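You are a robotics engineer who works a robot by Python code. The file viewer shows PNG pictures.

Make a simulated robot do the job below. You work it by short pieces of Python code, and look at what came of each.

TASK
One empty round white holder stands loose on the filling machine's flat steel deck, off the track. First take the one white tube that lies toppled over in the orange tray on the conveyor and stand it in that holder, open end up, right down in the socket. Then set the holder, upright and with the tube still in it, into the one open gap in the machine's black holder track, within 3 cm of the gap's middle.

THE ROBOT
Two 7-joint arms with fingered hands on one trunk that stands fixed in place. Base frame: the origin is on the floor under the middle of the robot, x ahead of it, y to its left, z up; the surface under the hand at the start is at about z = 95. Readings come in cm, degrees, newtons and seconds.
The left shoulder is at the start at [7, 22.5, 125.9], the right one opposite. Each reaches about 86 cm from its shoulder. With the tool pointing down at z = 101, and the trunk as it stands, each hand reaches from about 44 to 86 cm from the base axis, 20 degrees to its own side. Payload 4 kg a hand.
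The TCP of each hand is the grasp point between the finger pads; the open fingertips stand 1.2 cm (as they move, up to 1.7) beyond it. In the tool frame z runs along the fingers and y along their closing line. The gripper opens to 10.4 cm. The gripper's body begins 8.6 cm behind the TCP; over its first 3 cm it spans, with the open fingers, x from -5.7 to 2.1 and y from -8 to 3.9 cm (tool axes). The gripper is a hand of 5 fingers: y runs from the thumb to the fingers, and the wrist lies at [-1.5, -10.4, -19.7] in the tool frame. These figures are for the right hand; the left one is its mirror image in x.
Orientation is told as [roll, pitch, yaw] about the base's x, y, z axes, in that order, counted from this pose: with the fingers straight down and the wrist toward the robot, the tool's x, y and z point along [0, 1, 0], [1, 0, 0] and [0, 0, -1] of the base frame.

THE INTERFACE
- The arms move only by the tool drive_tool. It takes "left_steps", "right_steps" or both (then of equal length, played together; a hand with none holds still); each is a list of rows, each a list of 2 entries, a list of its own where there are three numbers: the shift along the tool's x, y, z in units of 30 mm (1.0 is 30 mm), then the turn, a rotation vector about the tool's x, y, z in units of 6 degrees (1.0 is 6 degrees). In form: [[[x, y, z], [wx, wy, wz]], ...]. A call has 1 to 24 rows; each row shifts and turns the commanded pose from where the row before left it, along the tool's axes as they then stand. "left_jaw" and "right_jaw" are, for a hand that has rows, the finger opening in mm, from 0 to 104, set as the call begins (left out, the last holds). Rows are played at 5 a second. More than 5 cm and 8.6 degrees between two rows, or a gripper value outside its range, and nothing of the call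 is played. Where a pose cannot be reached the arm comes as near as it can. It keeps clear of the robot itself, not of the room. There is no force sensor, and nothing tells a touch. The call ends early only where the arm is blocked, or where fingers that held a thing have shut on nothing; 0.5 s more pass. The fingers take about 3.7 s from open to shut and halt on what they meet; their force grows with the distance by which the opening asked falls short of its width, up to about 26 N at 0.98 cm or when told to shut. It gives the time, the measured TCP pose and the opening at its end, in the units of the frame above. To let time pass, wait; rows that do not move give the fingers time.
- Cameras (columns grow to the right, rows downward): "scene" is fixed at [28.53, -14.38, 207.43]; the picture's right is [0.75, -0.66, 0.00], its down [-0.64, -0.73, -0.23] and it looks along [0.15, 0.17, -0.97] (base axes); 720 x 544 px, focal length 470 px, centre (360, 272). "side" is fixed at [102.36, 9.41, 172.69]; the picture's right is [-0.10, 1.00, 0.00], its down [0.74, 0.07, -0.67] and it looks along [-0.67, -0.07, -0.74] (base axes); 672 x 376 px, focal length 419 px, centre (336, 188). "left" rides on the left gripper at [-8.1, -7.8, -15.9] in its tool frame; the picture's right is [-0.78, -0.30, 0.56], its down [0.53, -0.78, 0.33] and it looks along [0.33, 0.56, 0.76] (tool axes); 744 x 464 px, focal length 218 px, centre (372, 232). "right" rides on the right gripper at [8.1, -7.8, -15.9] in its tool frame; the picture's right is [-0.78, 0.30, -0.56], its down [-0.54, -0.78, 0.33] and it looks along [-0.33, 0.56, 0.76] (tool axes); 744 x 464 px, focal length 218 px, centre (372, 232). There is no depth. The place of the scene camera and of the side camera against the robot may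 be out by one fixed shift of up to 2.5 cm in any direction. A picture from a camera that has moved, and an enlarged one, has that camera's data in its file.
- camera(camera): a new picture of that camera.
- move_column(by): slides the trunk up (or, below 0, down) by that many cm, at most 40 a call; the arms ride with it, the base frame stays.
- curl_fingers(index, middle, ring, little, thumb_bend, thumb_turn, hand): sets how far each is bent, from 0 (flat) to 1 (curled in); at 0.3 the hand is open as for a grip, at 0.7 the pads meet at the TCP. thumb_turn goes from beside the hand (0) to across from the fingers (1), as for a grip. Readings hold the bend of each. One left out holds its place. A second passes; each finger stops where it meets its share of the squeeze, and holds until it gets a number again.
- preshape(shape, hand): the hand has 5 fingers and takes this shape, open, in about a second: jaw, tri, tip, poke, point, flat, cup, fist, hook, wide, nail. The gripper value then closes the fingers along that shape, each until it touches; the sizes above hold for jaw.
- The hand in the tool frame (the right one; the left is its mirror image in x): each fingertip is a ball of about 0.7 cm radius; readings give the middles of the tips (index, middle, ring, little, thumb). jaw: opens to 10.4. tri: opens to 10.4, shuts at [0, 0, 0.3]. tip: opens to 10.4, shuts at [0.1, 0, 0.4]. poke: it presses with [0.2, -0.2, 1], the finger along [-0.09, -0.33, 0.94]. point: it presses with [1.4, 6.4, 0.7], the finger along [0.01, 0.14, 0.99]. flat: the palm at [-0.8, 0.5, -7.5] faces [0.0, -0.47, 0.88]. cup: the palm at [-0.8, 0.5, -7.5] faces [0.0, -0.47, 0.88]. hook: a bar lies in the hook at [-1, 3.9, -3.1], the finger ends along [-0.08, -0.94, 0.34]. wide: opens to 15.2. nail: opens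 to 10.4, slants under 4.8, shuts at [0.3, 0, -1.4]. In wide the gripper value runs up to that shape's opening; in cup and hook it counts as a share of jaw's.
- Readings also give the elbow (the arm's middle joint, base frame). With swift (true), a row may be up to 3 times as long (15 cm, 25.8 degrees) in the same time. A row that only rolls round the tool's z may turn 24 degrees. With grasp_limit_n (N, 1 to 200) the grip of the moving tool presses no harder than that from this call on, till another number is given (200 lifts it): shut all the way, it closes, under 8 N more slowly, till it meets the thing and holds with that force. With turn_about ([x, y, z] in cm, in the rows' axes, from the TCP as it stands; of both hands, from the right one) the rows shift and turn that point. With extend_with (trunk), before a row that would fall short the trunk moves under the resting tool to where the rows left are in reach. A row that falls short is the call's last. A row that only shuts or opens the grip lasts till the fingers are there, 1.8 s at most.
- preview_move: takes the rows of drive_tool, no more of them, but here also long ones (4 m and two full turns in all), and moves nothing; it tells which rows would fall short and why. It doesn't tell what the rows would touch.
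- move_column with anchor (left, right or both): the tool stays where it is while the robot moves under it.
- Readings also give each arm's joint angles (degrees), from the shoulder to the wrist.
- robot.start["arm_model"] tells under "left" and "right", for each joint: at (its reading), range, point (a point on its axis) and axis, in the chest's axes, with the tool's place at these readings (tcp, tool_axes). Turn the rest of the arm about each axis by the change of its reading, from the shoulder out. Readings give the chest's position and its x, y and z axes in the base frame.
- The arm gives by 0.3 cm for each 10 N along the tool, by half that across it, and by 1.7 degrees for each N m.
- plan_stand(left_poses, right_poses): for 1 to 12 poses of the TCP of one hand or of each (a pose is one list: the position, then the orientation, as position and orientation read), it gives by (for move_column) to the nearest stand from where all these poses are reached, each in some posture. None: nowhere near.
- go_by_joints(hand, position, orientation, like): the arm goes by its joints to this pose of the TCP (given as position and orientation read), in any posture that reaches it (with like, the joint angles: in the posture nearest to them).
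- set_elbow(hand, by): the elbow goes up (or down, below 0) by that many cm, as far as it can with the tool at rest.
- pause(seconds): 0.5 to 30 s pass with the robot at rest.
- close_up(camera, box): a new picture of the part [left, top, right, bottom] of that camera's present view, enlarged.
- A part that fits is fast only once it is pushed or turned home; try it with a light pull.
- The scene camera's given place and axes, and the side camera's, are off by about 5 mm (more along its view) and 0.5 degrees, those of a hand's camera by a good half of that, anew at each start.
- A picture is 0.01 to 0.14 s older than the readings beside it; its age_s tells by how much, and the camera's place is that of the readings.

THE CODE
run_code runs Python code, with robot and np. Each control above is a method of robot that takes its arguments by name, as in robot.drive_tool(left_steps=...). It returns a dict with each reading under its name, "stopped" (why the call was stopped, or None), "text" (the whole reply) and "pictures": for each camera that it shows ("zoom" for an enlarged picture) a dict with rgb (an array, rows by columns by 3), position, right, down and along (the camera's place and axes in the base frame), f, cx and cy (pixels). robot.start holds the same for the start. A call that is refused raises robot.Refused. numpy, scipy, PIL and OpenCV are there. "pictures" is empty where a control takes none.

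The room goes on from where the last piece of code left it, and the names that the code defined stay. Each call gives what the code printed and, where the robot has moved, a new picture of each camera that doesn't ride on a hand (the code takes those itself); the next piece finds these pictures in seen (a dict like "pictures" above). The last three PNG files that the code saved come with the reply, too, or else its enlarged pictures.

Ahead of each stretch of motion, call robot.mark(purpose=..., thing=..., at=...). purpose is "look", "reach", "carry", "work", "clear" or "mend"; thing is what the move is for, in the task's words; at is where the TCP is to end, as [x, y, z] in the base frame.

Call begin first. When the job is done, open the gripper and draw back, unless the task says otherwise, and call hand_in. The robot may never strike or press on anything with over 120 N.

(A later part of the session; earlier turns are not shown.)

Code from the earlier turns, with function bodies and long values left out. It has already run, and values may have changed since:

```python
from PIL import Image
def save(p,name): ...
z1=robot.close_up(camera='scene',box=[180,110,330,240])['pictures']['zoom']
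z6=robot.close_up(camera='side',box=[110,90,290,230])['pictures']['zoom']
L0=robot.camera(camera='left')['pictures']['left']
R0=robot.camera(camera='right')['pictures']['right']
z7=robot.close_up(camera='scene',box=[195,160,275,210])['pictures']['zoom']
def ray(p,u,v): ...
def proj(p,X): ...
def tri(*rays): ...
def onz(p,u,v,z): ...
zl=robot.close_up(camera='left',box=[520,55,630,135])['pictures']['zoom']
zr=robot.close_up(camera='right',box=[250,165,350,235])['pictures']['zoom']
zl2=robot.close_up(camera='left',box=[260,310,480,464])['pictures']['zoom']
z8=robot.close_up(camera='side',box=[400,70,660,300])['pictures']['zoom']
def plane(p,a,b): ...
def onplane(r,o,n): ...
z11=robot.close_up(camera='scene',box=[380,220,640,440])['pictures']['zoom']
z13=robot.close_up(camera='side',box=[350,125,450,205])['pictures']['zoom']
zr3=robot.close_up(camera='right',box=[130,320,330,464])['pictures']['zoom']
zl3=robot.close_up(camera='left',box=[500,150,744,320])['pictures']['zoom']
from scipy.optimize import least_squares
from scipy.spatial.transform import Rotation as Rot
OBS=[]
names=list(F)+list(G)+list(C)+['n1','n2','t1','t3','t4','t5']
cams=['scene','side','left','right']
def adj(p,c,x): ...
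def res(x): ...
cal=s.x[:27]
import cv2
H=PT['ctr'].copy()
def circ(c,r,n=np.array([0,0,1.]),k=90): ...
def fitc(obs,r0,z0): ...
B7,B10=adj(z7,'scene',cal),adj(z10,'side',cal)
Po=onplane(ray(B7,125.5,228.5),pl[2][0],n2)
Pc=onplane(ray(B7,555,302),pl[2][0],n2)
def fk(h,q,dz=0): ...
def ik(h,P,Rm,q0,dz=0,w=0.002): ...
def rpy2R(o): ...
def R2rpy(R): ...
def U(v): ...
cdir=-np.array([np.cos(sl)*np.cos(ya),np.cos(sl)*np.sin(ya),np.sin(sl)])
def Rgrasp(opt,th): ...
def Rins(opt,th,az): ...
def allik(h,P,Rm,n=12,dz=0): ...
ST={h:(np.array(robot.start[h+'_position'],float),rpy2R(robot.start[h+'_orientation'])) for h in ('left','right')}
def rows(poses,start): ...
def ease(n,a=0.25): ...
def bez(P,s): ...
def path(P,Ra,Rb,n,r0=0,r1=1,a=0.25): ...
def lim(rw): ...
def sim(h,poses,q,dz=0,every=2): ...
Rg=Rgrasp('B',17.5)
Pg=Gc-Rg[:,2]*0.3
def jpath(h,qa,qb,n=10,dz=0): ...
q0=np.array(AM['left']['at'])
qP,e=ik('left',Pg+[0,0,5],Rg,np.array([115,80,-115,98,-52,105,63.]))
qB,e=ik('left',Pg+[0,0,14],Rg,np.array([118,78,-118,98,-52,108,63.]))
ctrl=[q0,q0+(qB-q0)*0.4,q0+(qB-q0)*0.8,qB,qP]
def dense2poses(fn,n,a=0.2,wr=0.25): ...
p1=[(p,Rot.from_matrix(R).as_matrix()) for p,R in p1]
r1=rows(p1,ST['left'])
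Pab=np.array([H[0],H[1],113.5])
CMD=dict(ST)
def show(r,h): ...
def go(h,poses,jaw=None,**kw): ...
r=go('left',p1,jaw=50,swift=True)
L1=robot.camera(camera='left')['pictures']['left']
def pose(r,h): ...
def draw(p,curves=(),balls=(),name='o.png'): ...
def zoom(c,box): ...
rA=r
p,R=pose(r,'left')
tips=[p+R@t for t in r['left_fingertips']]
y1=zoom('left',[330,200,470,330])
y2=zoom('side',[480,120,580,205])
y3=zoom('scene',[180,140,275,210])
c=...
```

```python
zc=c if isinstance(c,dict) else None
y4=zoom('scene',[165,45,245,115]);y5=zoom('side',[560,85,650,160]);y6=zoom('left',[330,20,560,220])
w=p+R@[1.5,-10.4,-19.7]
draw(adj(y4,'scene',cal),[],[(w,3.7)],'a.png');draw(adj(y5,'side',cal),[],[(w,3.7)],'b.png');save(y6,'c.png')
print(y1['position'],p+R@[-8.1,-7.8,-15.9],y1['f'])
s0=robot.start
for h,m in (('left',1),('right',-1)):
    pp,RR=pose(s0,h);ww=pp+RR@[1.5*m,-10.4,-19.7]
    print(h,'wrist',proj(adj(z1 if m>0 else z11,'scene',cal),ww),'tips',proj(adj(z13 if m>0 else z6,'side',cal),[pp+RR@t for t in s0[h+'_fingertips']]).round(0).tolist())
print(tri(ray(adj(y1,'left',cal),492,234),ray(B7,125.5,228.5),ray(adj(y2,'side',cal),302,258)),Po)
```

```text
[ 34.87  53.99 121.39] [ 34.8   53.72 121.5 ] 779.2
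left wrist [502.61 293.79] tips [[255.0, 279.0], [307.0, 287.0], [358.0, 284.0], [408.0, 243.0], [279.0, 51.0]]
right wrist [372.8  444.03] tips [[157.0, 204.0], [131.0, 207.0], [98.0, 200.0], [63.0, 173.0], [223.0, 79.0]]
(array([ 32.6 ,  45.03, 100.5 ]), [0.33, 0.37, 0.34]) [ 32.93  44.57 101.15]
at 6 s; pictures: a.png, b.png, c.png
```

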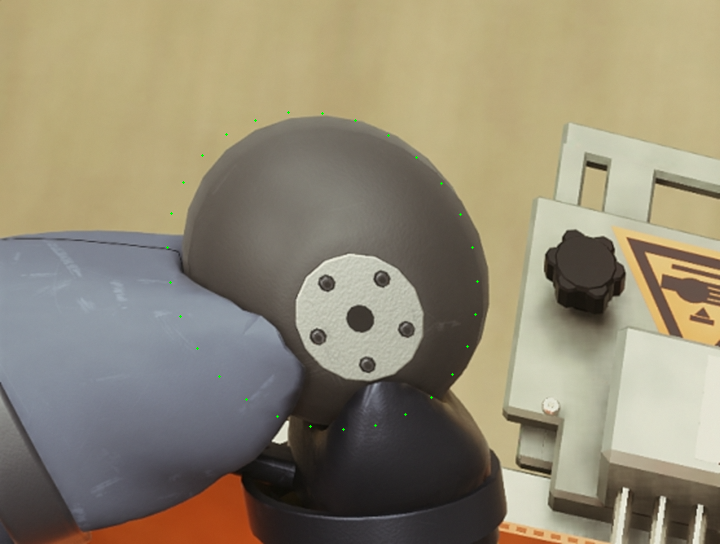

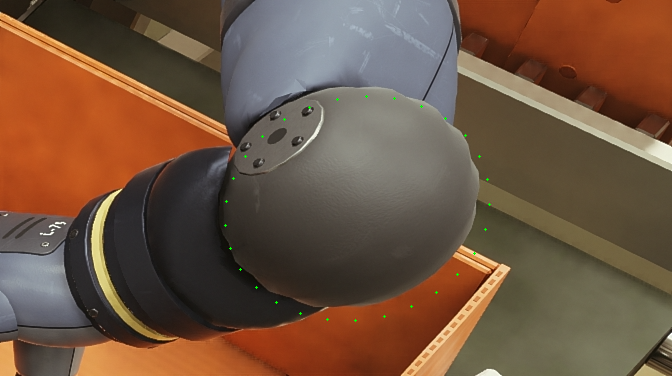

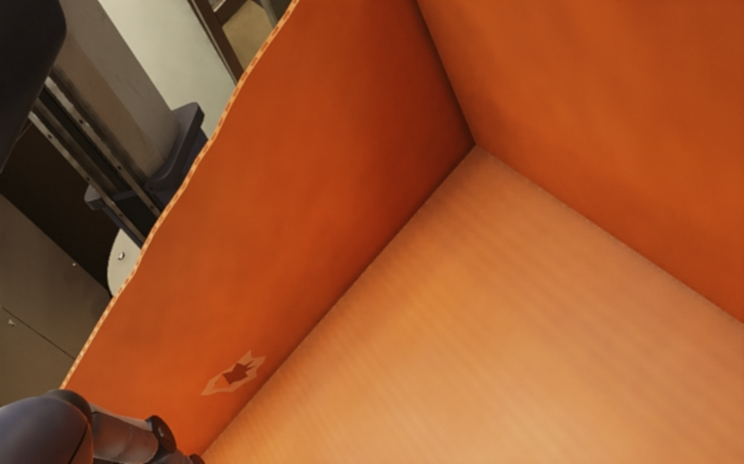

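```python
pl0,Rl0=pose(s0,'left');pr0,Rr0=pose(s0,'right')
KN=[('scene',y4,(336,268),w,.12),('side',y5,(348,197),w,.15),('scene',z1,(514,297),pl0+Rl0@[1.5,-10.4,-19.7],.12),('scene',z11,(375,439),pr0+Rr0@[-1.5,-10.4,-19.7],.12),
('left',y1,(284,132),tips[0],.08),('left',y1,(234,163),tips[1],.08),('left',y1,(340,373),tips[4],.08),('side',y2,(349,260),tips[4],.12),('side',y2,(224,195),tips[1],.12),('scene',y3,(298,358),tips[1],.12),
('side',z13,(248,278),pl0+Rl0@s0['left_fingertips'][0],.15),('side',z13,(402,236),pl0+Rl0@s0['left_fingertips'][3],.15),('side',z6,(222,73),pr0+Rr0@s0['right_fingertips'][4],.2),('side',z6,(157,203),pr0+Rr0@s0['right_fingertips'][0],.2)]
OBS2=OBS+[[('left',y1,(492,234)),('scene',z7,(125.5,228.5)),('side',y2,(302,258))],[('left',y6,(236,375)),('side',y2,(110,124))],[('left',y6,(475,143)),('side',z8,(420,74))]]
names2=names+['Po','tear','corner']
def BA(OB,KN):
    keys=sorted({(c,tuple(np.round(p['position'],1))) for o in OB for c,p,uv in o if c in('left','right')}|{(c,tuple(np.round(p['position'],1))) for c,p,uv,X,sg in KN if c in('left','right')})
    nk=len(keys)
    def adj2(p,c,x):
        if c in ('left','right'):
            k=keys.index((c,tuple(np.round(p['position'],1))));x2=x[:27].copy();i=cams.index(c);x2[3+6*i:9+6*i]+=x[27+6*k:33+6*k];return adj(p,c,x2)
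        return adj(p,c,x)
    sg=np.r_[[1.3]*3+[.4,.4,.7,.35,.35,.35]*2+[.2,.2,.3,.2,.2,.2]*2,[.06,.06,.06,.1,.1,.1]*nk];n=len(sg)
    X0=np.array([tri(*[ray(p,*uv) for c,p,uv in o])[0] for o in OB])
    def res(x):
        r=list(x[:n]/sg);P=x[n:].reshape(-1,3)
        for o,X in zip(OB,P):
            for c,p,uv in o: r+=list((proj(adj2(p,c,x),X)-uv)/1.5)
        for c,p,uv,X,s_ in KN: r+=list((proj(adj2(p,c,x),X)-uv)/p['f']*((X-p['position'])@p['along'])/s_)
        return np.array(r)
    s=least_squares(res,np.r_[np.zeros(n),X0.ravel()],loss='soft_l1',f_scale=2)
    print(s.x[:3]);print(s.x[3:n].reshape(-1,6),keys);print('rms',np.sqrt(np.mean(s.fun[n:]**2)),np.abs(s.fun[n:]).max());print(s.fun[-2*len(KN):])
    return s.x[:27],s.x[n:].reshape(-1,3)
cal,PP=BA(OBS2,KN);PT=dict(zip(names2,PP))
for k in ('ctr','chip','n1','n2','t1','Po','c1'):print(k,PT[k])
for pic,rr,h in ((L0,s0,'left'),(y1,rA,'left'),(R0,s0,'right')):
    pp,RR=pose(rr,h);print(RR.T@(pic['position']-pp),np.round(RR.T@pic['along']*100,1),np.round(RR.T@pic['right']*100,1))
```

```text
[-0.02 -0.45 -1.47]
[[-0.04  0.06 -0.52 -0.    0.14 -0.1 ]
 [-0.    0.25  0.42 -0.22 -0.    0.11]
 [-0.23  0.14 -0.04 -0.06 -0.03 -0.18]
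 [-0.12  0.24  0.37 -0.19  0.08  0.05]
 [-0.03 -0.01  0.01  0.02 -0.03 -0.  ]
 [ 0.01  0.02 -0.01 -0.03  0.02 -0.04]
 [-0.01  0.02  0.01 -0.04  0.02  0.01]] [('left', (np.float64(34.9), np.float64(54.0), np.float64(121.4))), ('left', (np.float64(42.9), np.float64(4.2), np.float64(137.6))), ('right', (np.float64(45.0), np.float64(-20.2), np.float64(139.9)))]
rms 0.5001125812650037 1.8181780920691228
[ 0.96  1.54 -1.2   1.2  -0.4  -0.77 -0.12  0.62  0.01 -0.2   0.5   0.   -0.3   0.32 -0.03 -1.02  0.27 -0.36 -0.48 -0.28  0.05 -1.22 -0.39  0.14
 -0.08  1.36 -0.24 -0.44]
ctr [ 70.59 -21.01 101.85]
chip [ 72.73 -15.86  95.24]
n1 [ 34.97 -31.36  94.97]
n2 [ 23.64 -42.68  95.07]
t1 [ 40.75 -25.59 104.46]
Po [ 32.64  45.23 100.3 ]
c1 [ 36.29  27.43 106.34]
[ -8.16  -7.77 -16.07] [33.5 55.5 76.2] [-77.6 -29.6  55.7]
[ -8.24  -8.04 -15.79] [33.5 55.6 76. ] [-77.5 -29.6  55.8]
[  8.04  -7.76 -15.98] [-33.4  55.6  76.1] [-77.6  29.7 -55.7]
at 6 s; pictures: none, as the robot has not moved
```

```python
OFF={'left':np.array([-8.1,-7.8,-15.9]),'right':np.array([8.1,-7.8,-15.9])}
def fixpos(pic,h,P,R):
    pic['position']=P+R@OFF[h];return pic
Pm=(p+CMD['left'][0])/2
for y in (y1,y6,L1): fixpos(y,'left',Pm,R)
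for y in (zl,zl2,zl3,L0): fixpos(y,'left',pl0,Rl0)
for y in (zr,zr3,R0): fixpos(y,'right',pr0,Rr0)
cal,PP=BA(OBS2,KN);PT=dict(zip(names2,PP))
for k in ('ctr','chip','n1','n2','t1','Po','c1'):print(k,PT[k])
Po=PT['Po'];Pc=Po+cdir*11.4
Y1=adj(y1,'left',cal)
for e in [((463,201),(272,347)),((520,266),(372,362))]:
    o,n=plane(Y1,*e);print((Po-o)@n,(Po+cdir*7-o)@n)
for c,y in zip(('left','side','scene'),(y1,y2,y3)):
    draw(adj(y,c,cal),[circ(Po,1.19,cdir,30),circ(Pc,1.19,cdir,30),circ(Po+5*cdir,1.19,cdir,30)],[(tips[i],.7) for i in (0,1,4)],c+'.png')
```

```text
[ 0.04 -0.46 -1.52]
[[-0.04  0.03 -0.53 -0.07  0.08 -0.03]
 [-0.03  0.25  0.51 -0.18  0.03  0.11]
 [-0.13  0.21 -0.15 -0.03 -0.03 -0.15]
 [-0.1   0.32  0.39 -0.23  0.08  0.05]
 [ 0.02  0.03  0.   -0.02  0.02 -0.01]
 [-0.03 -0.01 -0.01  0.02 -0.03 -0.02]
 [-0.01  0.02  0.01 -0.05  0.02  0.01]] [('left', (np.float64(34.8), np.float64(53.8), np.float64(121.5))), ('left', (np.float64(42.8), np.float64(4.3), np.float64(137.5))), ('right', (np.float64(45.0), np.float64(-20.2), np.float64(139.8)))]
rms 0.488190335715745 1.9130395944074887
[ 0.76  1.21 -0.96  1.09 -0.48 -0.97  0.2   0.41  0.26  0.21  0.76  0.4  -0.01  0.63  0.15 -0.98  0.41 -0.32 -0.29 -0.61  0.16 -1.34 -0.24  0.
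 -0.24  1.21 -0.43 -0.57]
ctr [ 70.51 -21.04 101.7 ]
chip [ 72.64 -15.89  95.09]
n1 [ 34.86 -31.38  94.86]
n2 [ 23.51 -42.7   94.96]
t1 [ 40.65 -25.61 104.35]
Po [ 32.61  45.21 100.29]
c1 [ 36.24  27.42 106.28]
-1.2233464409715564 -1.2819669484443328
1.1050654297043898 0.9869599500591719
at 6 s; pictures: left.png, side.png, scene.png
```

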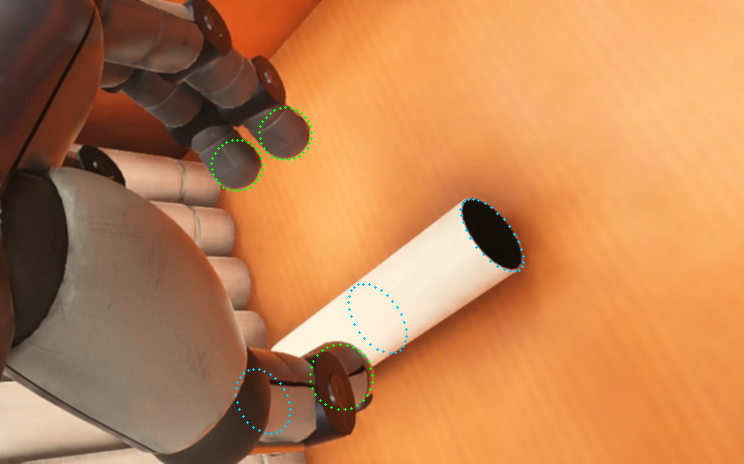

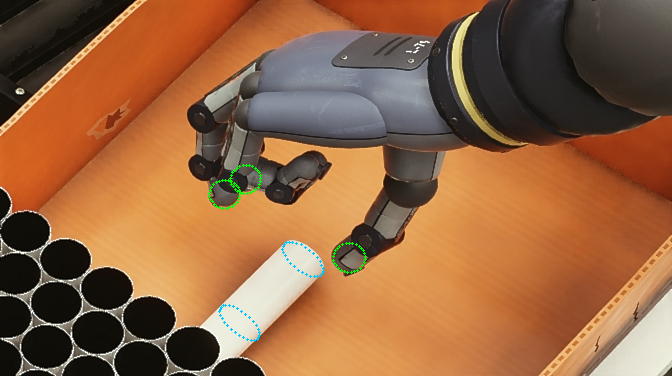

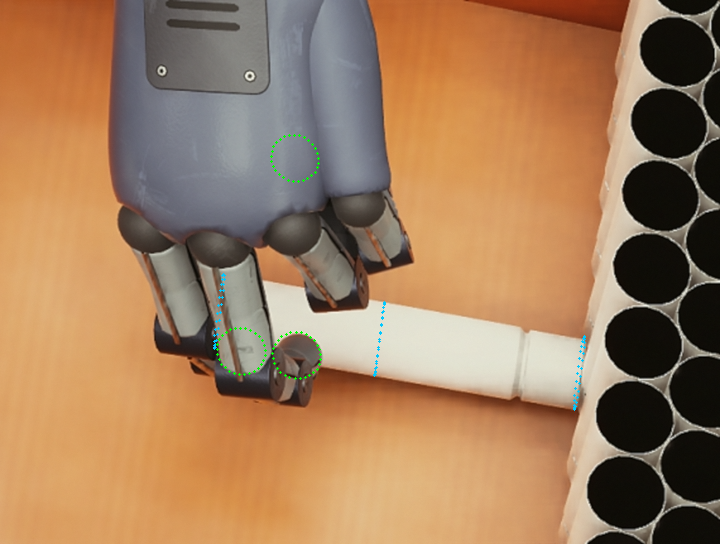

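```python
TH=16.5
Rg=Rgrasp('B',TH);Gc=Po+cdir*2.7;Pg=Gc-Rg@np.array([0,-0.05,0.29])
robot.mark(purpose='reach',thing='toppled white tube',at=[float(v) for v in Pg])
r=go('left',path([CMD['left'][0],Pg+[0,0,2.5],Pg],CMD['left'][1],Rg,6,a=0.3),jaw=42)
p,R=pose(r,'left');tips=[p+R@t for t in r['left_fingertips']]
y1b=fixpos(zoom('left',[330,200,470,330]),'left',p,R);y2b=zoom('side',[480,130,580,215]);y3b=zoom('scene',[180,140,275,210])
for c,y in zip(('left','side','scene'),(y1b,y2b,y3b)):
    draw(adj(y,c,cal),[circ(Po,1.17,cdir,30),circ(Pc,1.17,cdir,30),circ(Gc,1.17,cdir,30)],[(tips[i],.7) for i in (0,1,4)],c+'.png')
```

```text
t 7.6 stopped None
  position [34.4, 43.55, 100.0]
  orientation [-0.9, 0.1, -135.0]
  grip_width 4.23
  bend [0.54, 0.54, 0.95, 0.96, 0.53, 1.0]
  fingertips [[-0.96, 2.83, 0.38], [0.9, 2.83, 0.39], [2.52, -0.66, -5.51], [3.59, -0.79, -6.19], [0.0, -2.91, 0.27]]
  joint angles [97.2, 82.6, -108.8, 97.1, -59.6, 98.6, 58.9]
  elbow [13.13, 54.92, 126.09]
  chest [0.04, -0.05, 125.84]
  aimed [34.41 43.36 99.77] [  -1.     0.  -134.7]
at 8 s; pictures: scene, side, left.png, side.png, scene.png
```

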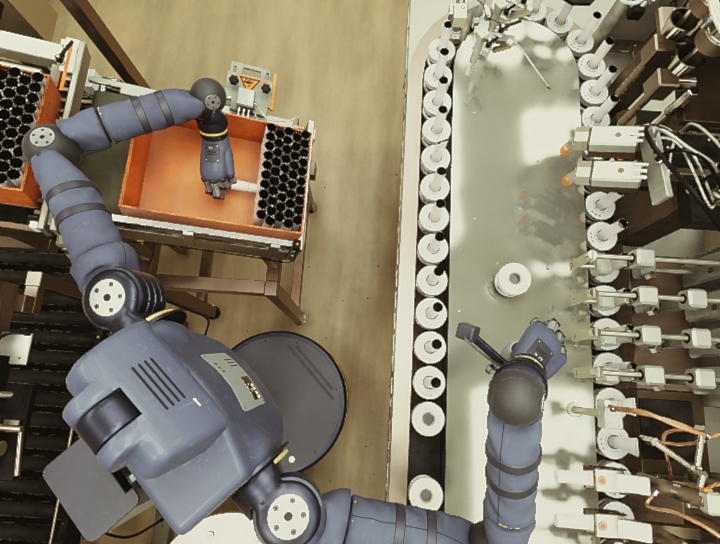

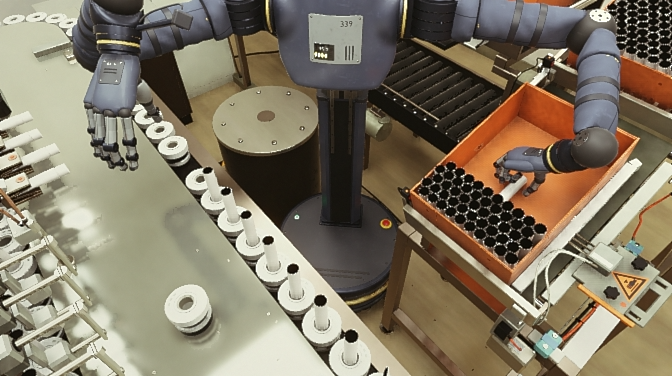

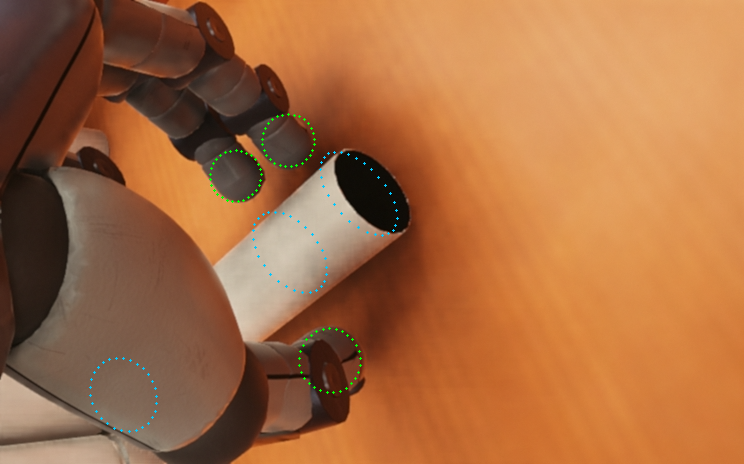

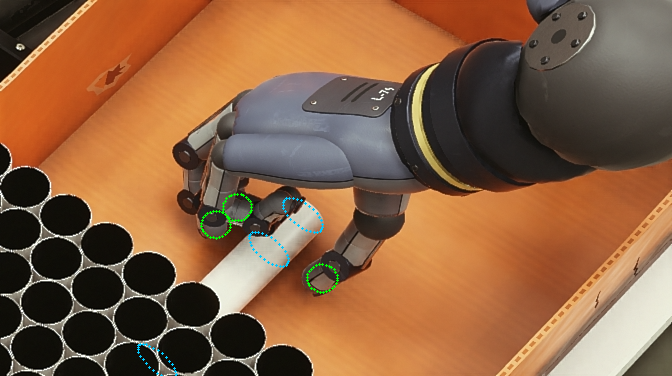

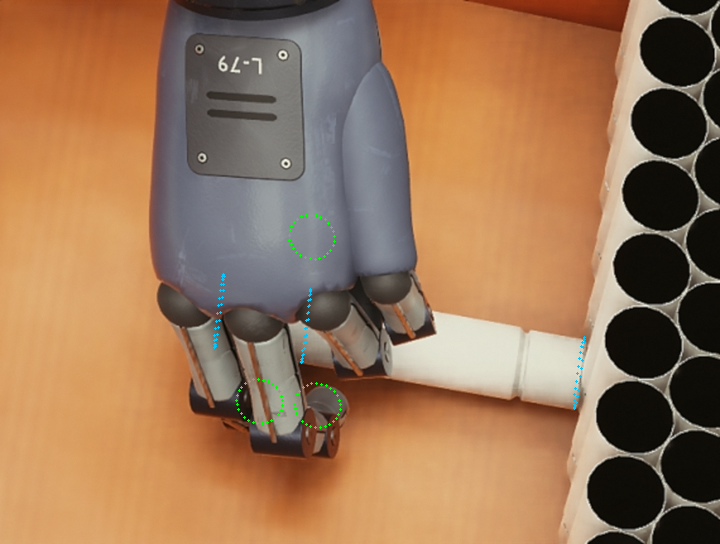

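```python
r=go('left',[CMD['left']],jaw=0,grasp_limit_n=12)
p,R=CMD['left'];tips=[p+R@t for t in r['left_fingertips']]
y1c=fixpos(zoom('left',[330,200,470,330]),'left',p,R);y2c=zoom('side',[480,130,580,215]);y3c=zoom('scene',[180,140,275,210])
for c,y in zip(('left','side','scene'),(y1c,y2c,y3c)):
    draw(adj(y,c,cal),[circ(Po,1.17,cdir,30),circ(Pc,1.17,cdir,30),circ(Gc,1.17,cdir,30)],[(tips[i],.7) for i in (0,1,4)],c+'.png')
```

```text
t 9.5 stopped None
  position [34.42, 43.55, 100.02]
  orientation [-0.9, 0.1, -134.9]
  grip_width 1.84
  bend [0.64, 0.65, 0.98, 0.99, 0.61, 1.0]
  fingertips [[-0.9, 1.37, 0.46], [0.84, 1.48, 0.44], [2.54, -0.71, -6.0], [3.58, -0.69, -6.62], [0.02, -1.88, 0.23]]
  joint angles [97.3, 82.6, -108.7, 97.0, -59.6, 98.6, 58.9]
  elbow [13.13, 54.92, 126.09]
  chest [0.03, -0.06, 125.84]
  aimed [34.41 43.36 99.77] [  -1.     0.  -134.7]
at 10 s; pictures: scene, side, left.png, side.png, scene.png
```

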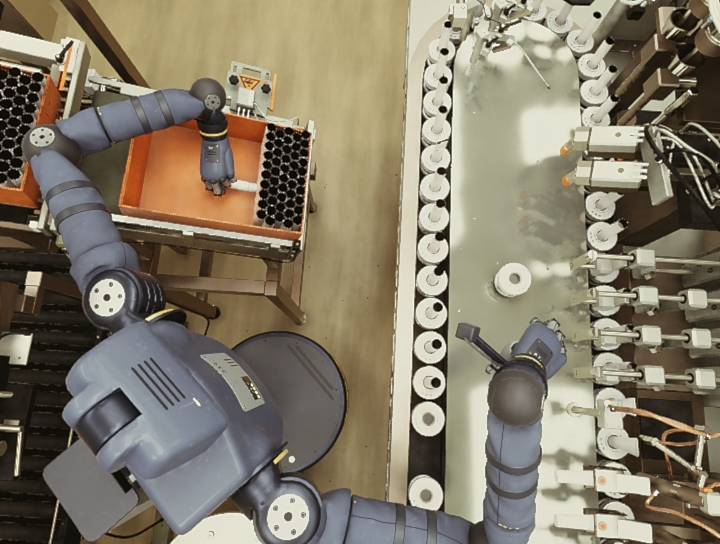

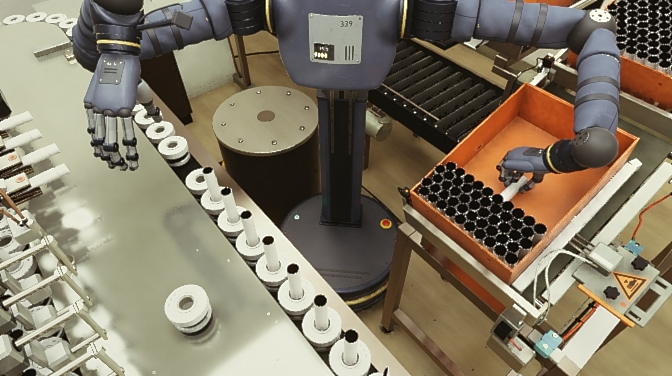

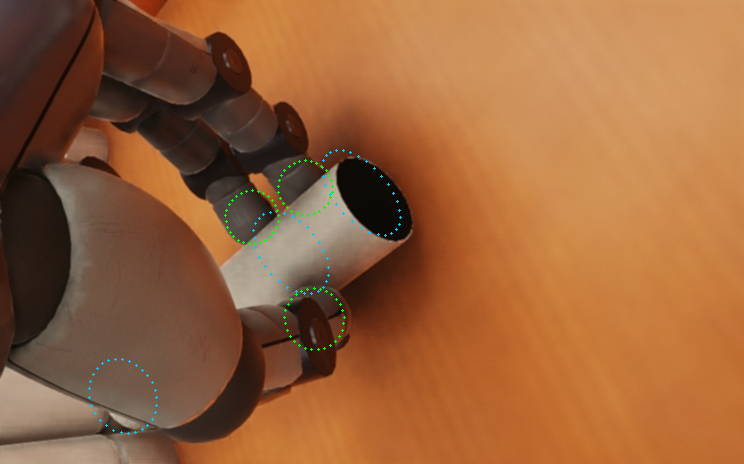

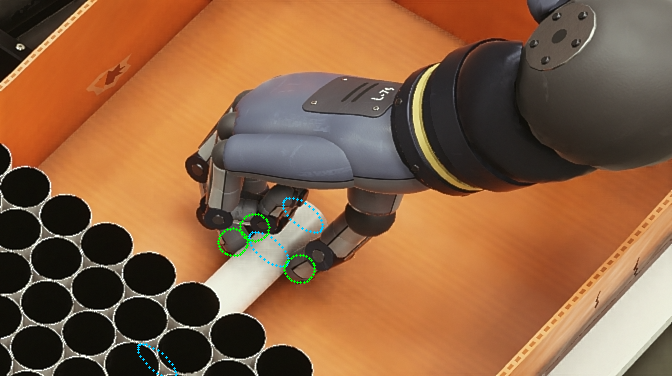

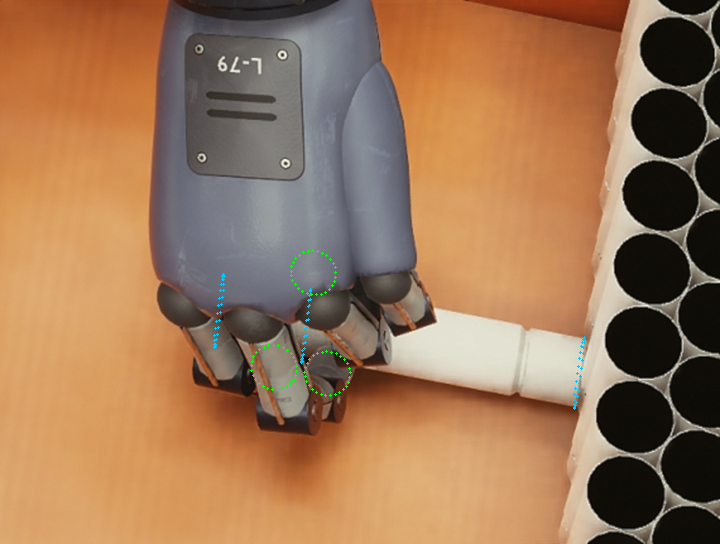

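```python
def toolcam(pic,h,P,R):
    q=adj(pic,h,cal);q=dict(q)
    q['position']=R.T@(q['position']-P)
    for k in ('right','down','along'): q[k]=R.T@q[k]
    return q
p,R=pose(r,'left');fixpos(y1c,'left',p,R);T=toolcam(y1c,'left',p,R)
o,n1=plane(T,(338,161),(222,265));o,n2=plane(T,(408,238),(340,287))
E=onplane(ray(T,375,198),np.array([0,-0.25,0]),np.array([0,1,0]));print('open end',E,(E-o)@n1,(E-o)@n2)
d=U(np.cross(U(n1+n2),[0,1,0]));d*=np.sign(d[0]);print(d,np.degrees(np.arcsin(d[2])),E+d*(-E[0]/d[0]))
for nm,uv,yy in (('idx',(303,183),1.37),('mid',(251,215),1.48),('th',(318,315),-1.88)): print(nm,onplane(ray(T,*uv),np.array([0,yy,0]),np.array([0,1,0])))
yy=zoom('left',[345,220,425,310])
```

```text
open end [-2.75 -0.25 -0.27] -1.2035487514235998 1.1673236156053388
[ 0.97 -0.    0.26] 14.928047249031268 [ 0.   -0.25  0.46]
idx [-1.    1.37  0.17]
mid [0.78 1.48 0.3 ]
th [-0.16 -1.88  0.12]
at 10 s; pictures: 053_zoom.png
```

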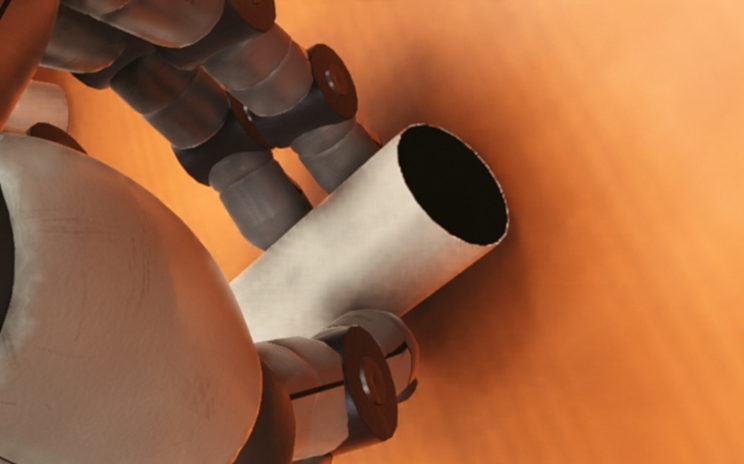

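```python
H=PT['ctr'].copy()
robot.mark(purpose='carry',thing='toppled white tube',at=[float(H[0]),float(H[1]),108.2])
r=go('left',path([Pg,Pg+[-0.3,0.3,4],Pg+[0,0,10]],Rg,Rg,8,a=0.4))
p,R=pose(r,'left');tips=[p+R@t for t in r['left_fingertips']]
y1d=fixpos(zoom('left',[330,200,470,330]),'left',p,R);y2d=zoom('side',[480,100,590,195]);y3d=zoom('scene',[170,130,275,205])
Et,dt=E.copy(),d.copy()
for c,y in zip(('left','side','scene'),(y1d,y2d,y3d)):
    draw(adj(y,c,cal),[circ(p+R@(Et+dt*l),1.17,R@dt,30) for l in (0,11.4)],[(tips[i],.7) for i in (0,1,4)],c+'.png')
```

```text
t 11.5 stopped None
  position [34.39, 43.39, 109.74]
  orientation [-0.9, 0.2, -134.9]
  grip_width 1.81
  bend [0.64, 0.65, 1.0, 1.0, 0.61, 1.0]
  fingertips [[-0.9, 1.37, 0.46], [0.84, 1.48, 0.44], [2.48, -0.5, -6.5], [3.7, -0.59, -6.95], [0.0, -1.95, 0.37]]
  joint angles [110.5, 83.3, -106.3, 97.6, -54.1, 111.7, 67.0]
  elbow [12.4, 55.13, 127.3]
  chest [0.06, 0.04, 125.93]
  aimed [ 34.41  43.36 109.77] [  -1.     0.  -134.7]
at 12 s; pictures: scene, side, left.png, side.png, scene.png
```

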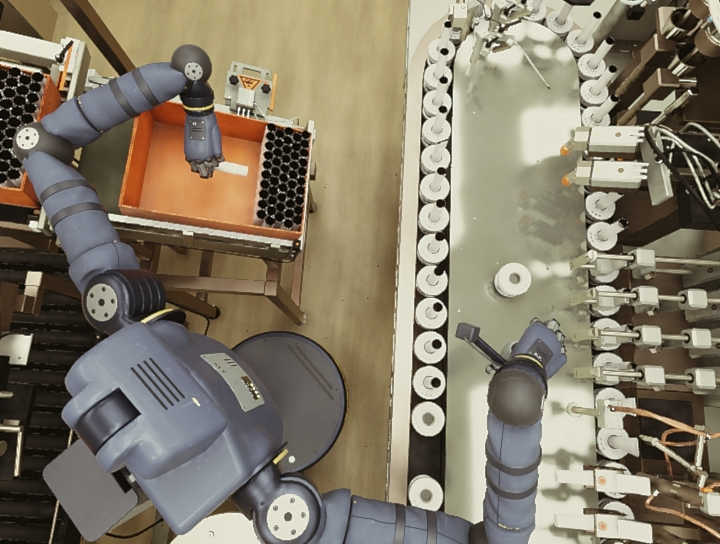

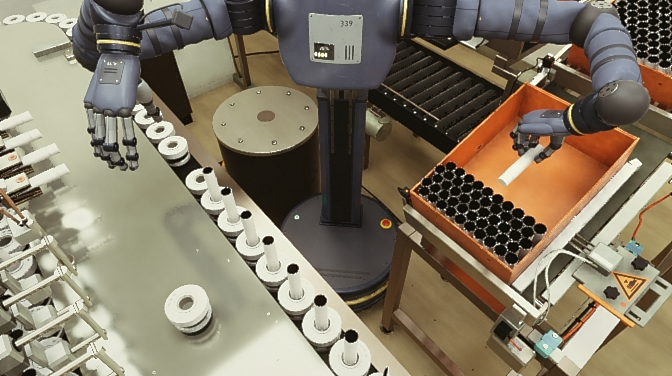

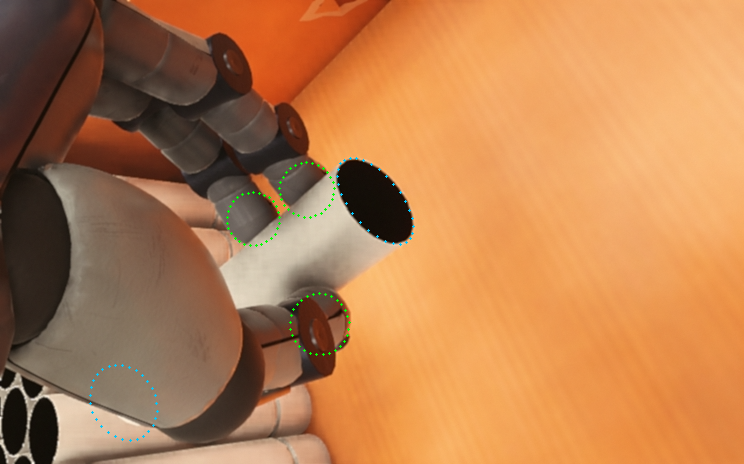

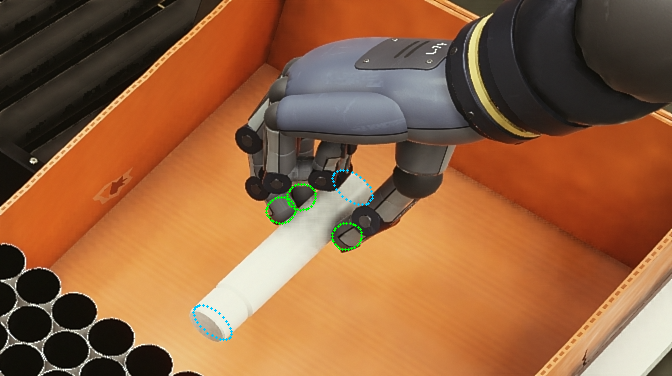

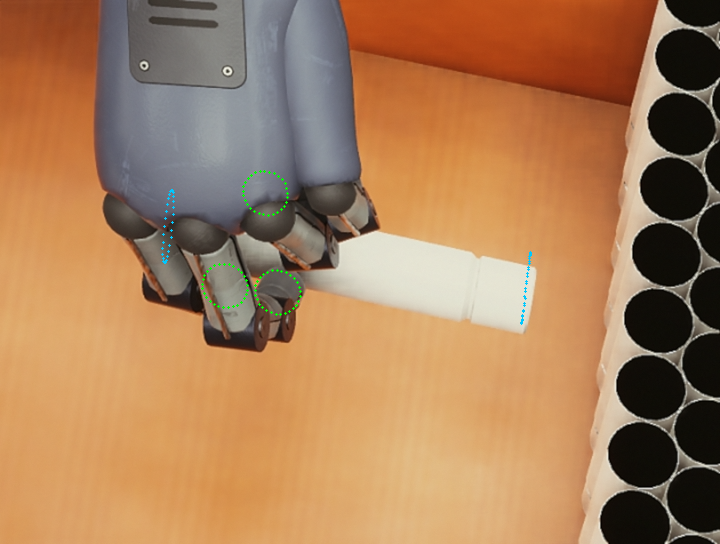

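```python
Cw,e=tri(ray(adj(y2d,'side',cal),209,326),ray(adj(y3d,'scene',cal),530,298));Ct=R.T@(Cw-p);print(Ct,e,np.linalg.norm(Ct-Et))
dt=U(Ct-Et);print(dt,np.degrees(np.arcsin(dt)))
def Rupright(dt,az):
    R0_=Rins('B',np.degrees(np.arctan2(dt[2],dt[0])),az);v=R0_@dt;ax=np.cross(v,[0,0,-1])
    return Rot.from_rotvec(U(ax)*np.arcsin(np.linalg.norm(ax))).as_matrix()@R0_
for az in (-80,-90):
    Ri=Rupright(dt,az);Pab=H+[0,0,1.8]-Ri@Ct
    a0=CMD['left'][0]
    p2=path([a0,a0+[1,-2,12],[55,18,124],[H[0]-2,H[1]+6,124],Pab],Rg,Ri,24,0.02,0.92,a=0.2)
    r2=rows(p2,CMD['left']);print(az,lim(r2),Pab,R2rpy(Ri))
    if az==-80:
      for pp,RR in p2: print(pp,R2rpy(RR),'cap',pp+RR@Ct,'wrist',pp+RR@[1.5,-10.4,-19.7],'cam',pp+RR@OFF['left'])
    sim('left',p2,np.array(r['left_joint angles']),every=3)
    print(robot.preview_move(left_steps=r2)['text'])
```

```text
[ 8.29 -0.11  3.04] [0.05, 0.05] 11.526999411791317
[0.96 0.01 0.29] [73.27  0.72 16.71]
-80 (np.float64(5.131361424319427), np.float64(8.459740866185602)) [ 70.63 -20.48 112.32] [-73.29   0.72  10.  ]
[ 34.45  43.28 110.21] [  -1.     0.  -134.7] cap [ 40.38  37.56 107.02] wrist [ 43.08  49.37 129.88] cam [ 34.38  54.32 126.25]
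[ 34.61  43.02 111.11] [  -1.29   -0.86 -133.51] cap [ 40.62  37.4  107.88] wrist [ 43.39  49.44 130.61] cam [ 34.54  54.19 127.07]
[ 35.01  42.45 112.4 ] [  -2.42   -3.74 -129.42] cap [ 41.24  37.18 109.01] wrist [ 44.21  49.98 131.3 ] cam [ 34.89  54.   128.09]
[ 35.81  41.35 113.99] [  -4.27   -7.47 -123.81] cap [ 42.29  36.56 110.36] wrist [ 45.42  50.38 132.01] cam [ 35.58  53.39 129.3 ]
[ 37.18  39.47 115.73] [  -7.08  -11.8  -116.61] cap [ 43.88  35.3  111.75] wrist [ 47.01  50.36 132.56] cam [ 36.7   52.09 130.56]
[ 38.9   37.07 117.23] [ -10.48  -15.74 -109.08] cap [ 45.71  33.53 112.87] wrist [ 48.64  49.77 132.79] cam [ 38.07  50.21 131.58]
[ 40.9  34.2 118.5] [ -14.46  -19.2  -101.16] cap [ 47.73  31.27 113.73] wrist [ 50.24  48.64 132.75] cam [ 39.63  47.8  132.39]
[ 43.13  30.91 119.57] [-19.01 -22.08 -92.84] cap [ 49.87  28.58 114.36] wrist [ 51.76  46.96 132.46] cam [ 41.34  44.89 133.01]
[ 45.52  27.26 120.42] [-24.05 -24.31 -84.13] cap [ 52.07  25.48 114.77] wrist [ 53.17  44.77 131.98] cam [ 43.13  41.54 133.45]
[ 48.03  23.31 121.08] [-29.48 -25.79 -75.1 ] cap [ 54.29  22.04 114.98] wrist [ 54.42  42.09 131.34] cam [ 44.97  37.79 133.74]
[ 50.59  19.12 121.55] [-35.15 -26.48 -65.88] cap [ 56.47  18.31 115.  ] wrist [ 55.48  38.96 130.56] cam [ 46.83  33.71 133.88]
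[ 53.17  14.76 121.82] [-40.89 -26.33 -56.61] cap [ 58.58  14.33 114.85] wrist [ 56.35  35.41 129.68] cam [ 48.67  29.37 133.89]
[ 55.71  10.3  121.9 ] [-46.49 -25.37 -47.44] cap [ 60.57  10.18 114.53] wrist [ 57.02  31.52 128.72] cam [ 50.45  24.83 133.76]
[ 58.16   5.82 121.78] [-51.81 -23.62 -38.51] cap [ 62.43   5.92 114.04] wrist [ 57.48  27.34 127.69] cam [ 52.16  20.17 133.49]
[ 60.5    1.39 121.45] [-56.68 -21.16 -29.93] cap [ 64.11   1.64 113.39] wrist [ 57.73  22.94 126.62] cam [ 53.76  15.47 133.09]
[ 62.67  -2.89 120.91] [-61.04 -18.06 -21.74] cap [ 65.6   -2.6  112.58] wrist [ 57.78  18.4  125.51] cam [ 55.23  10.83 132.55]
[ 64.66  -6.95 120.14] [-64.82 -14.43 -13.96] cap [ 66.87  -6.7  111.59] wrist [ 57.64  13.82 124.35] cam [ 56.56   6.34 131.84]
[ 66.41 -10.69 119.13] [-68.02 -10.34  -6.55] cap [ 67.92 -10.58 110.42] wrist [ 57.33   9.31 123.14] cam [ 57.72   2.1  130.97]
[ 67.91 -14.01 117.86] [-70.63  -5.9    0.54] cap [ 68.72 -14.13 109.06] wrist [ 56.86   4.97 121.88] cam [ 58.71  -1.79 129.9 ]
[ 69.13 -16.82 116.31] [-72.66  -1.18   7.39] cap [ 69.26 -17.24 107.48] wrist [ 56.25   0.92 120.54] cam [ 59.5   -5.2  128.62]
[ 69.89 -18.66 114.84] [-73.29   0.72  10.  ] cap [ 69.77 -19.22 106.02] wrist [ 56.35  -1.45 119.2 ] cam [ 60.13  -7.28 127.27]
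[ 70.33 -19.72 113.61] [-73.29   0.72  10.  ] cap [ 70.21 -20.28 104.79] wrist [ 56.79  -2.51 117.97] cam [ 60.56  -8.34 126.04]
[ 70.54 -20.27 112.74] [-73.29   0.72  10.  ] cap [ 70.42 -20.83 103.93] wrist [ 57.    -3.06 117.1 ] cam [ 60.78  -8.89 125.17]
[ 70.63 -20.48 112.32] [-73.29   0.72  10.  ] cap [ 70.51 -21.04 103.5 ] wrist [ 57.09  -3.27 116.68] cam [ 60.86  -9.11 124.75]
2 [ 35.01  42.45 112.4 ] [  -2.42   -3.74 -129.42] [ 112.   81. -105.   94.  -48.  114.   74.] 0.0 [ 13.71  54.76 128.07]
5 [ 38.9   37.07 117.23] [ -10.48  -15.74 -109.08] [ 112.   73. -106.   84.  -31.  109.   95.] 0.0 [ 17.96  53.41 129.71]
8 [ 45.52  27.26 120.42] [-24.05 -24.31 -84.13] [ 109.   63. -107.   80.  -16.   91.  116.] 0.0 [ 22.77  51.09 130.74]
11 [ 53.17  14.76 121.82] [-40.89 -26.33 -56.61] [ 105.   53. -107.   81.   -6.   63.  132.] 0.0 [ 27.79  47.61 131.06]
14 [ 60.5    1.39 121.45] [-56.68 -21.16 -29.93] [ 102.   39. -107.   83.    3.   31.  145.] 0.0 [ 33.33  41.79 130.74]
17 [ 66.41 -10.69 119.13] [-68.02 -10.34  -6.55] [  96.   22. -104.   78.   12.    1.  154.] 0.0 [ 38.11  33.13 128.67]
20 [ 69.89 -18.66 114.84] [-73.29   0.72  10.  ] [  88.    7. -100.   68.   15.  -19.  161.] 0.0 [ 39.91  24.41 124.49]
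23 [ 70.63 -20.48 112.32] [-73.29   0.72  10.  ] [ 84.   3. -98.  61.  12. -17. 161.] 0.0 [ 39.79  21.95 122.31]
every row is in reach
left fingertips at the last pose, as now bent (base frame): [[72.1, -20.9, 113.2], [72.0, -20.4, 111.4], [68.9, -13.7, 111.9], [68.7, -12.9, 110.9], [68.8, -21.1, 112.4]]
-90 (np.float64(5.133475966972234), np.float64(8.020470528891346)) [ 70.72 -20.51 112.32] [-73.29   0.72   0.  ]
2 [ 35.01  42.45 112.4 ] [  -2.67   -3.49 -129.75] [ 112.   81. -106.   94.  -48.  114.   74.] 0.0 [ 13.79  54.74 128.11]
5 [ 38.9   37.07 117.23] [ -11.26  -14.52 -110.63] [ 112.   72. -106.   84.  -32.  110.   95.] 0.0 [ 18.48  53.19 129.94]
8 [ 45.52  27.26 120.42] [-24.64 -22.24 -87.4 ] [ 109.   61. -107.   77.  -17.   94.  116.] 0.0 [ 24.    50.3  131.17]
11 [ 53.17  14.76 121.82] [-40.68 -24.04 -62.07] [ 105.   49. -107.   75.   -7.   70.  132.] 0.0 [ 29.48  46.02 131.44]
14 [ 60.52   1.39 121.45] [-55.87 -19.4  -37.43] [ 101.   35. -107.   74.    1.   43.  146.] 0.0 [ 34.66  39.78 130.9 ]
17 [ 66.45 -10.7  119.13] [-67.37  -9.55 -15.55] [  97.   19. -108.   69.   10.   17.  157.] 0.0 [ 38.55  31.55 129.3 ]
20 [ 69.97 -18.68 114.84] [-73.29   0.72   0.  ] [  91.    5. -107.   60.   16.   -1.  164.] 0.0 [ 39.98  23.71 126.16]
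23 [ 70.72 -20.51 112.32] [-73.29   0.72   0.  ] [  87.    1. -105.   53.   15.    1.  163.] 0.0 [ 39.9   21.08 123.85]
every row is in reach
left fingertips at the last pose, as now bent (base frame): [[72.2, -21.2, 113.2], [72.1, -20.6, 111.5], [70.3, -13.6, 111.9], [70.1, -12.7, 110.9], [68.9, -20.8, 112.4]]
at 12 s; pictures: scene, side
```

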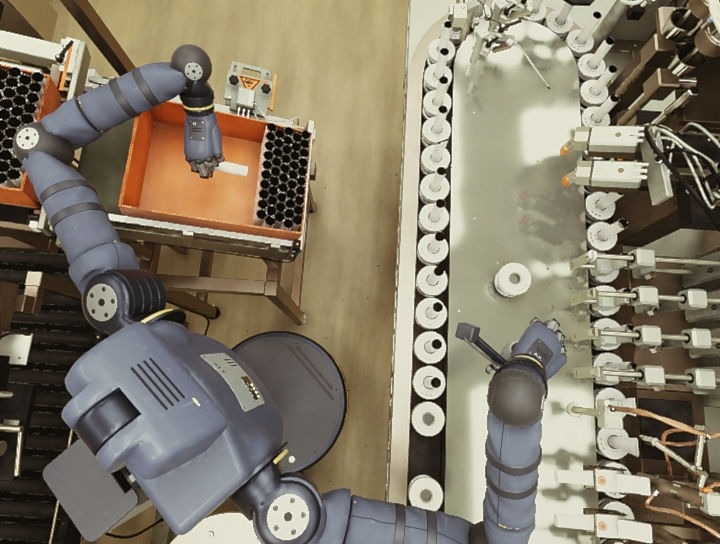

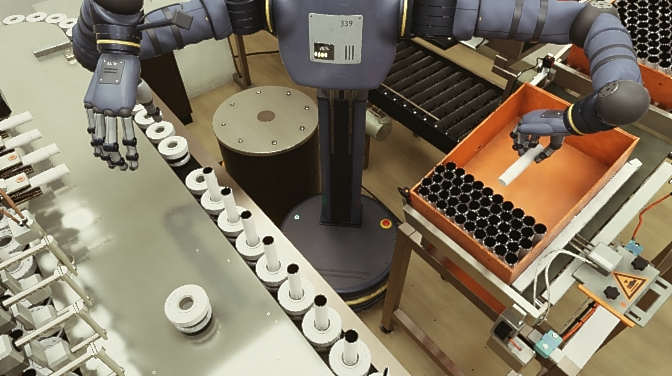

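```python
AZ=-77
Ri=Rupright(dt,AZ);Pab=H+[0,0,1.6]-Ri@Ct
p2=path([a0,a0+[1,-2,12],[55,18,123],[H[0]-2,H[1]+6,123],Pab],Rg,Ri,24,0.02,0.93,a=0.15)
r2=rows(p2,CMD['left']);print(lim(r2));t=robot.preview_move(left_steps=r2)['text'];print(t)
def look3(r,boxes):
    p,R=pose(r,'left');out={}
    for c,b in boxes.items():
        y=zoom(c,b)
        if c in('left','right'): fixpos(y,c,*pose(r,c))
        out[c]=y;save(y,c+'.png')
    return out
if t.startswith('every'):
    r=go('left',p2)
    V=look3(r,{'right':[255,135,375,230],'side':[105,240,245,345],'scene':[475,235,570,310]})
```

```text
(np.float64(4.883922597316877), np.float64(8.09028366912805))
every row is in reach
left fingertips at the last pose, as now bent (base frame): [[72.1, -20.8, 113.0], [72.0, -20.3, 111.3], [68.6, -13.8, 111.7], [68.3, -13.0, 110.7], [68.8, -21.2, 112.2]]
t 16.7 stopped None
  position [70.54, -20.43, 112.22]
  orientation [-73.3, 0.8, 12.9]
  grip_width 1.74
  bend [0.65, 0.65, 1.0, 1.0, 0.62, 1.0]
  fingertips [[-0.9, 1.37, 0.46], [0.84, 1.48, 0.44], [2.48, -0.5, -6.5], [3.7, -0.59, -6.95], [0.0, -1.95, 0.37]]
  joint angles [77.2, 2.7, -86.5, 63.4, 14.9, -23.8, 146.0]
  elbow [39.43, 22.31, 118.62]
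  chest [0.05, -0.01, 125.89]
  aimed [ 70.6  -20.48 112.12] [-73.29   0.72  13.  ]
at 17 s; pictures: scene, side, right.png, side.png, scene.png
```

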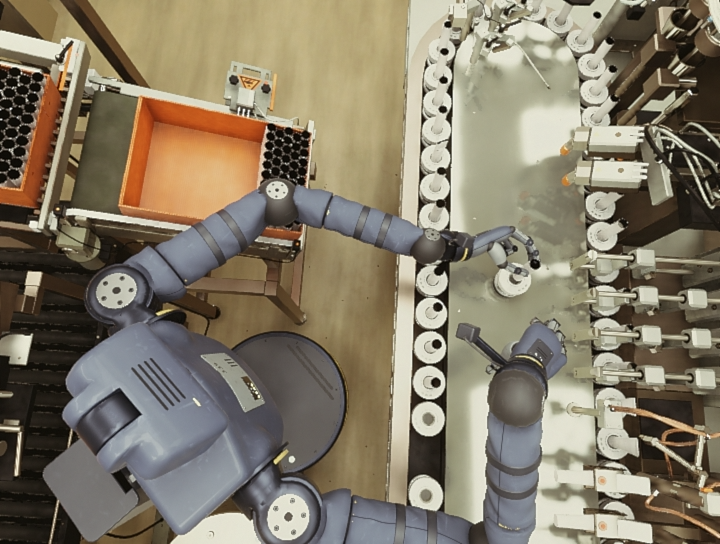

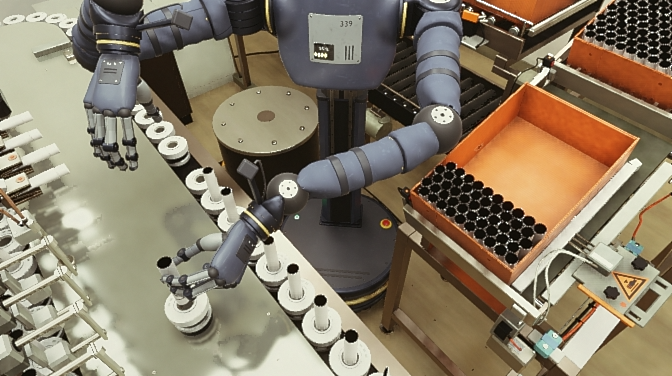

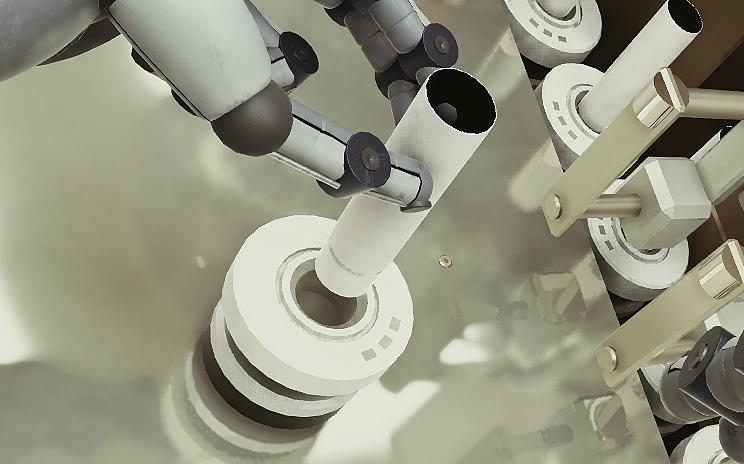

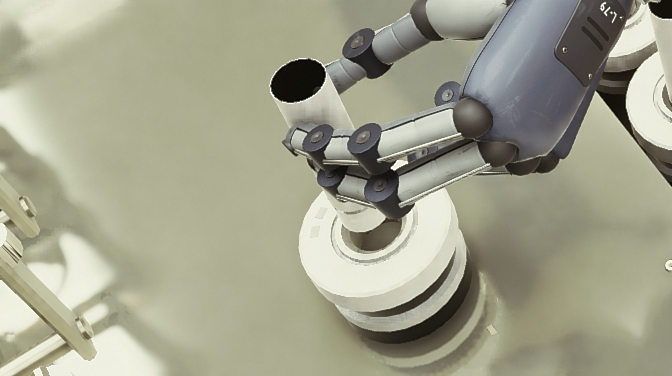

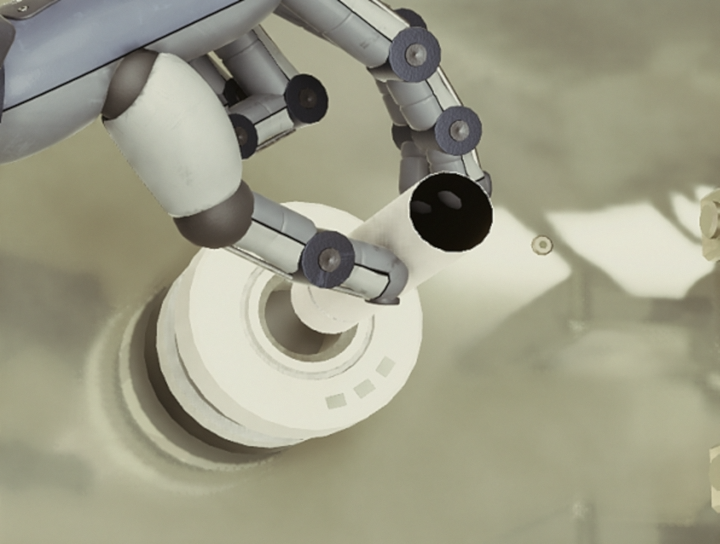

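```python
W={c:adj(V[c],c,cal) for c in V}
for c,uvs in {'right':[(395,324),(385,342),(369,354)],'side':[(314,232),(320,214)],'scene':[(385,367),(364,389),(336,401)]}.items():
    dd=np.mean([np.array(uv)-proj(W[c],PT[k]) for uv,k in zip(uvs,('a','mid','b'))],0);print(c,dd);W[c]['cx']+=dd[0];W[c]['cy']+=dd[1]
top,e=tri(ray(W['right'],461,100),ray(W['side'],298,80),ray(W['scene'],451,212));print('top',top,e,top-H)
ob=[('right',(315,265)),('right',(345,297)),('right',(329,290)),('side',(362,233)),('side',(343,223)),('scene',(291,298)),('scene',(326,334)),('scene',(301,323))]
def f(x): return [np.min(np.linalg.norm(proj(W[c],circ(x,1.1,k=2000))-uv,axis=1)) for c,uv in ob]+[(np.linalg.norm(x-top)-11.3)*10]
s=least_squares(f,H+[0,0,1.6],diff_step=1e-4);cap=s.x;print('cap',cap,cap-H,s.fun,np.degrees((top-cap)[:2]/11.3))
for c in W: draw(W[c],[circ(H,1.56,k=30),circ(cap,1.1,k=30),circ(top,1.17,k=30)],[],c+'.png')
```

```text
right [-0.05 -1.8 ]
side [-0.77  0.85]
scene [-0.64  0.64]
top [ 70.33 -20.85 114.83] [0.02, 0.03, 0.02] [-0.18  0.19 13.13]
cap [ 70.63 -20.99 103.39] [0.12 0.05 1.68] [0.07 0.14 0.39 1.28 0.56 0.42 0.32 0.88 1.52] [-1.52  0.69]
at 17 s; pictures: right.png, side.png, scene.png
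```

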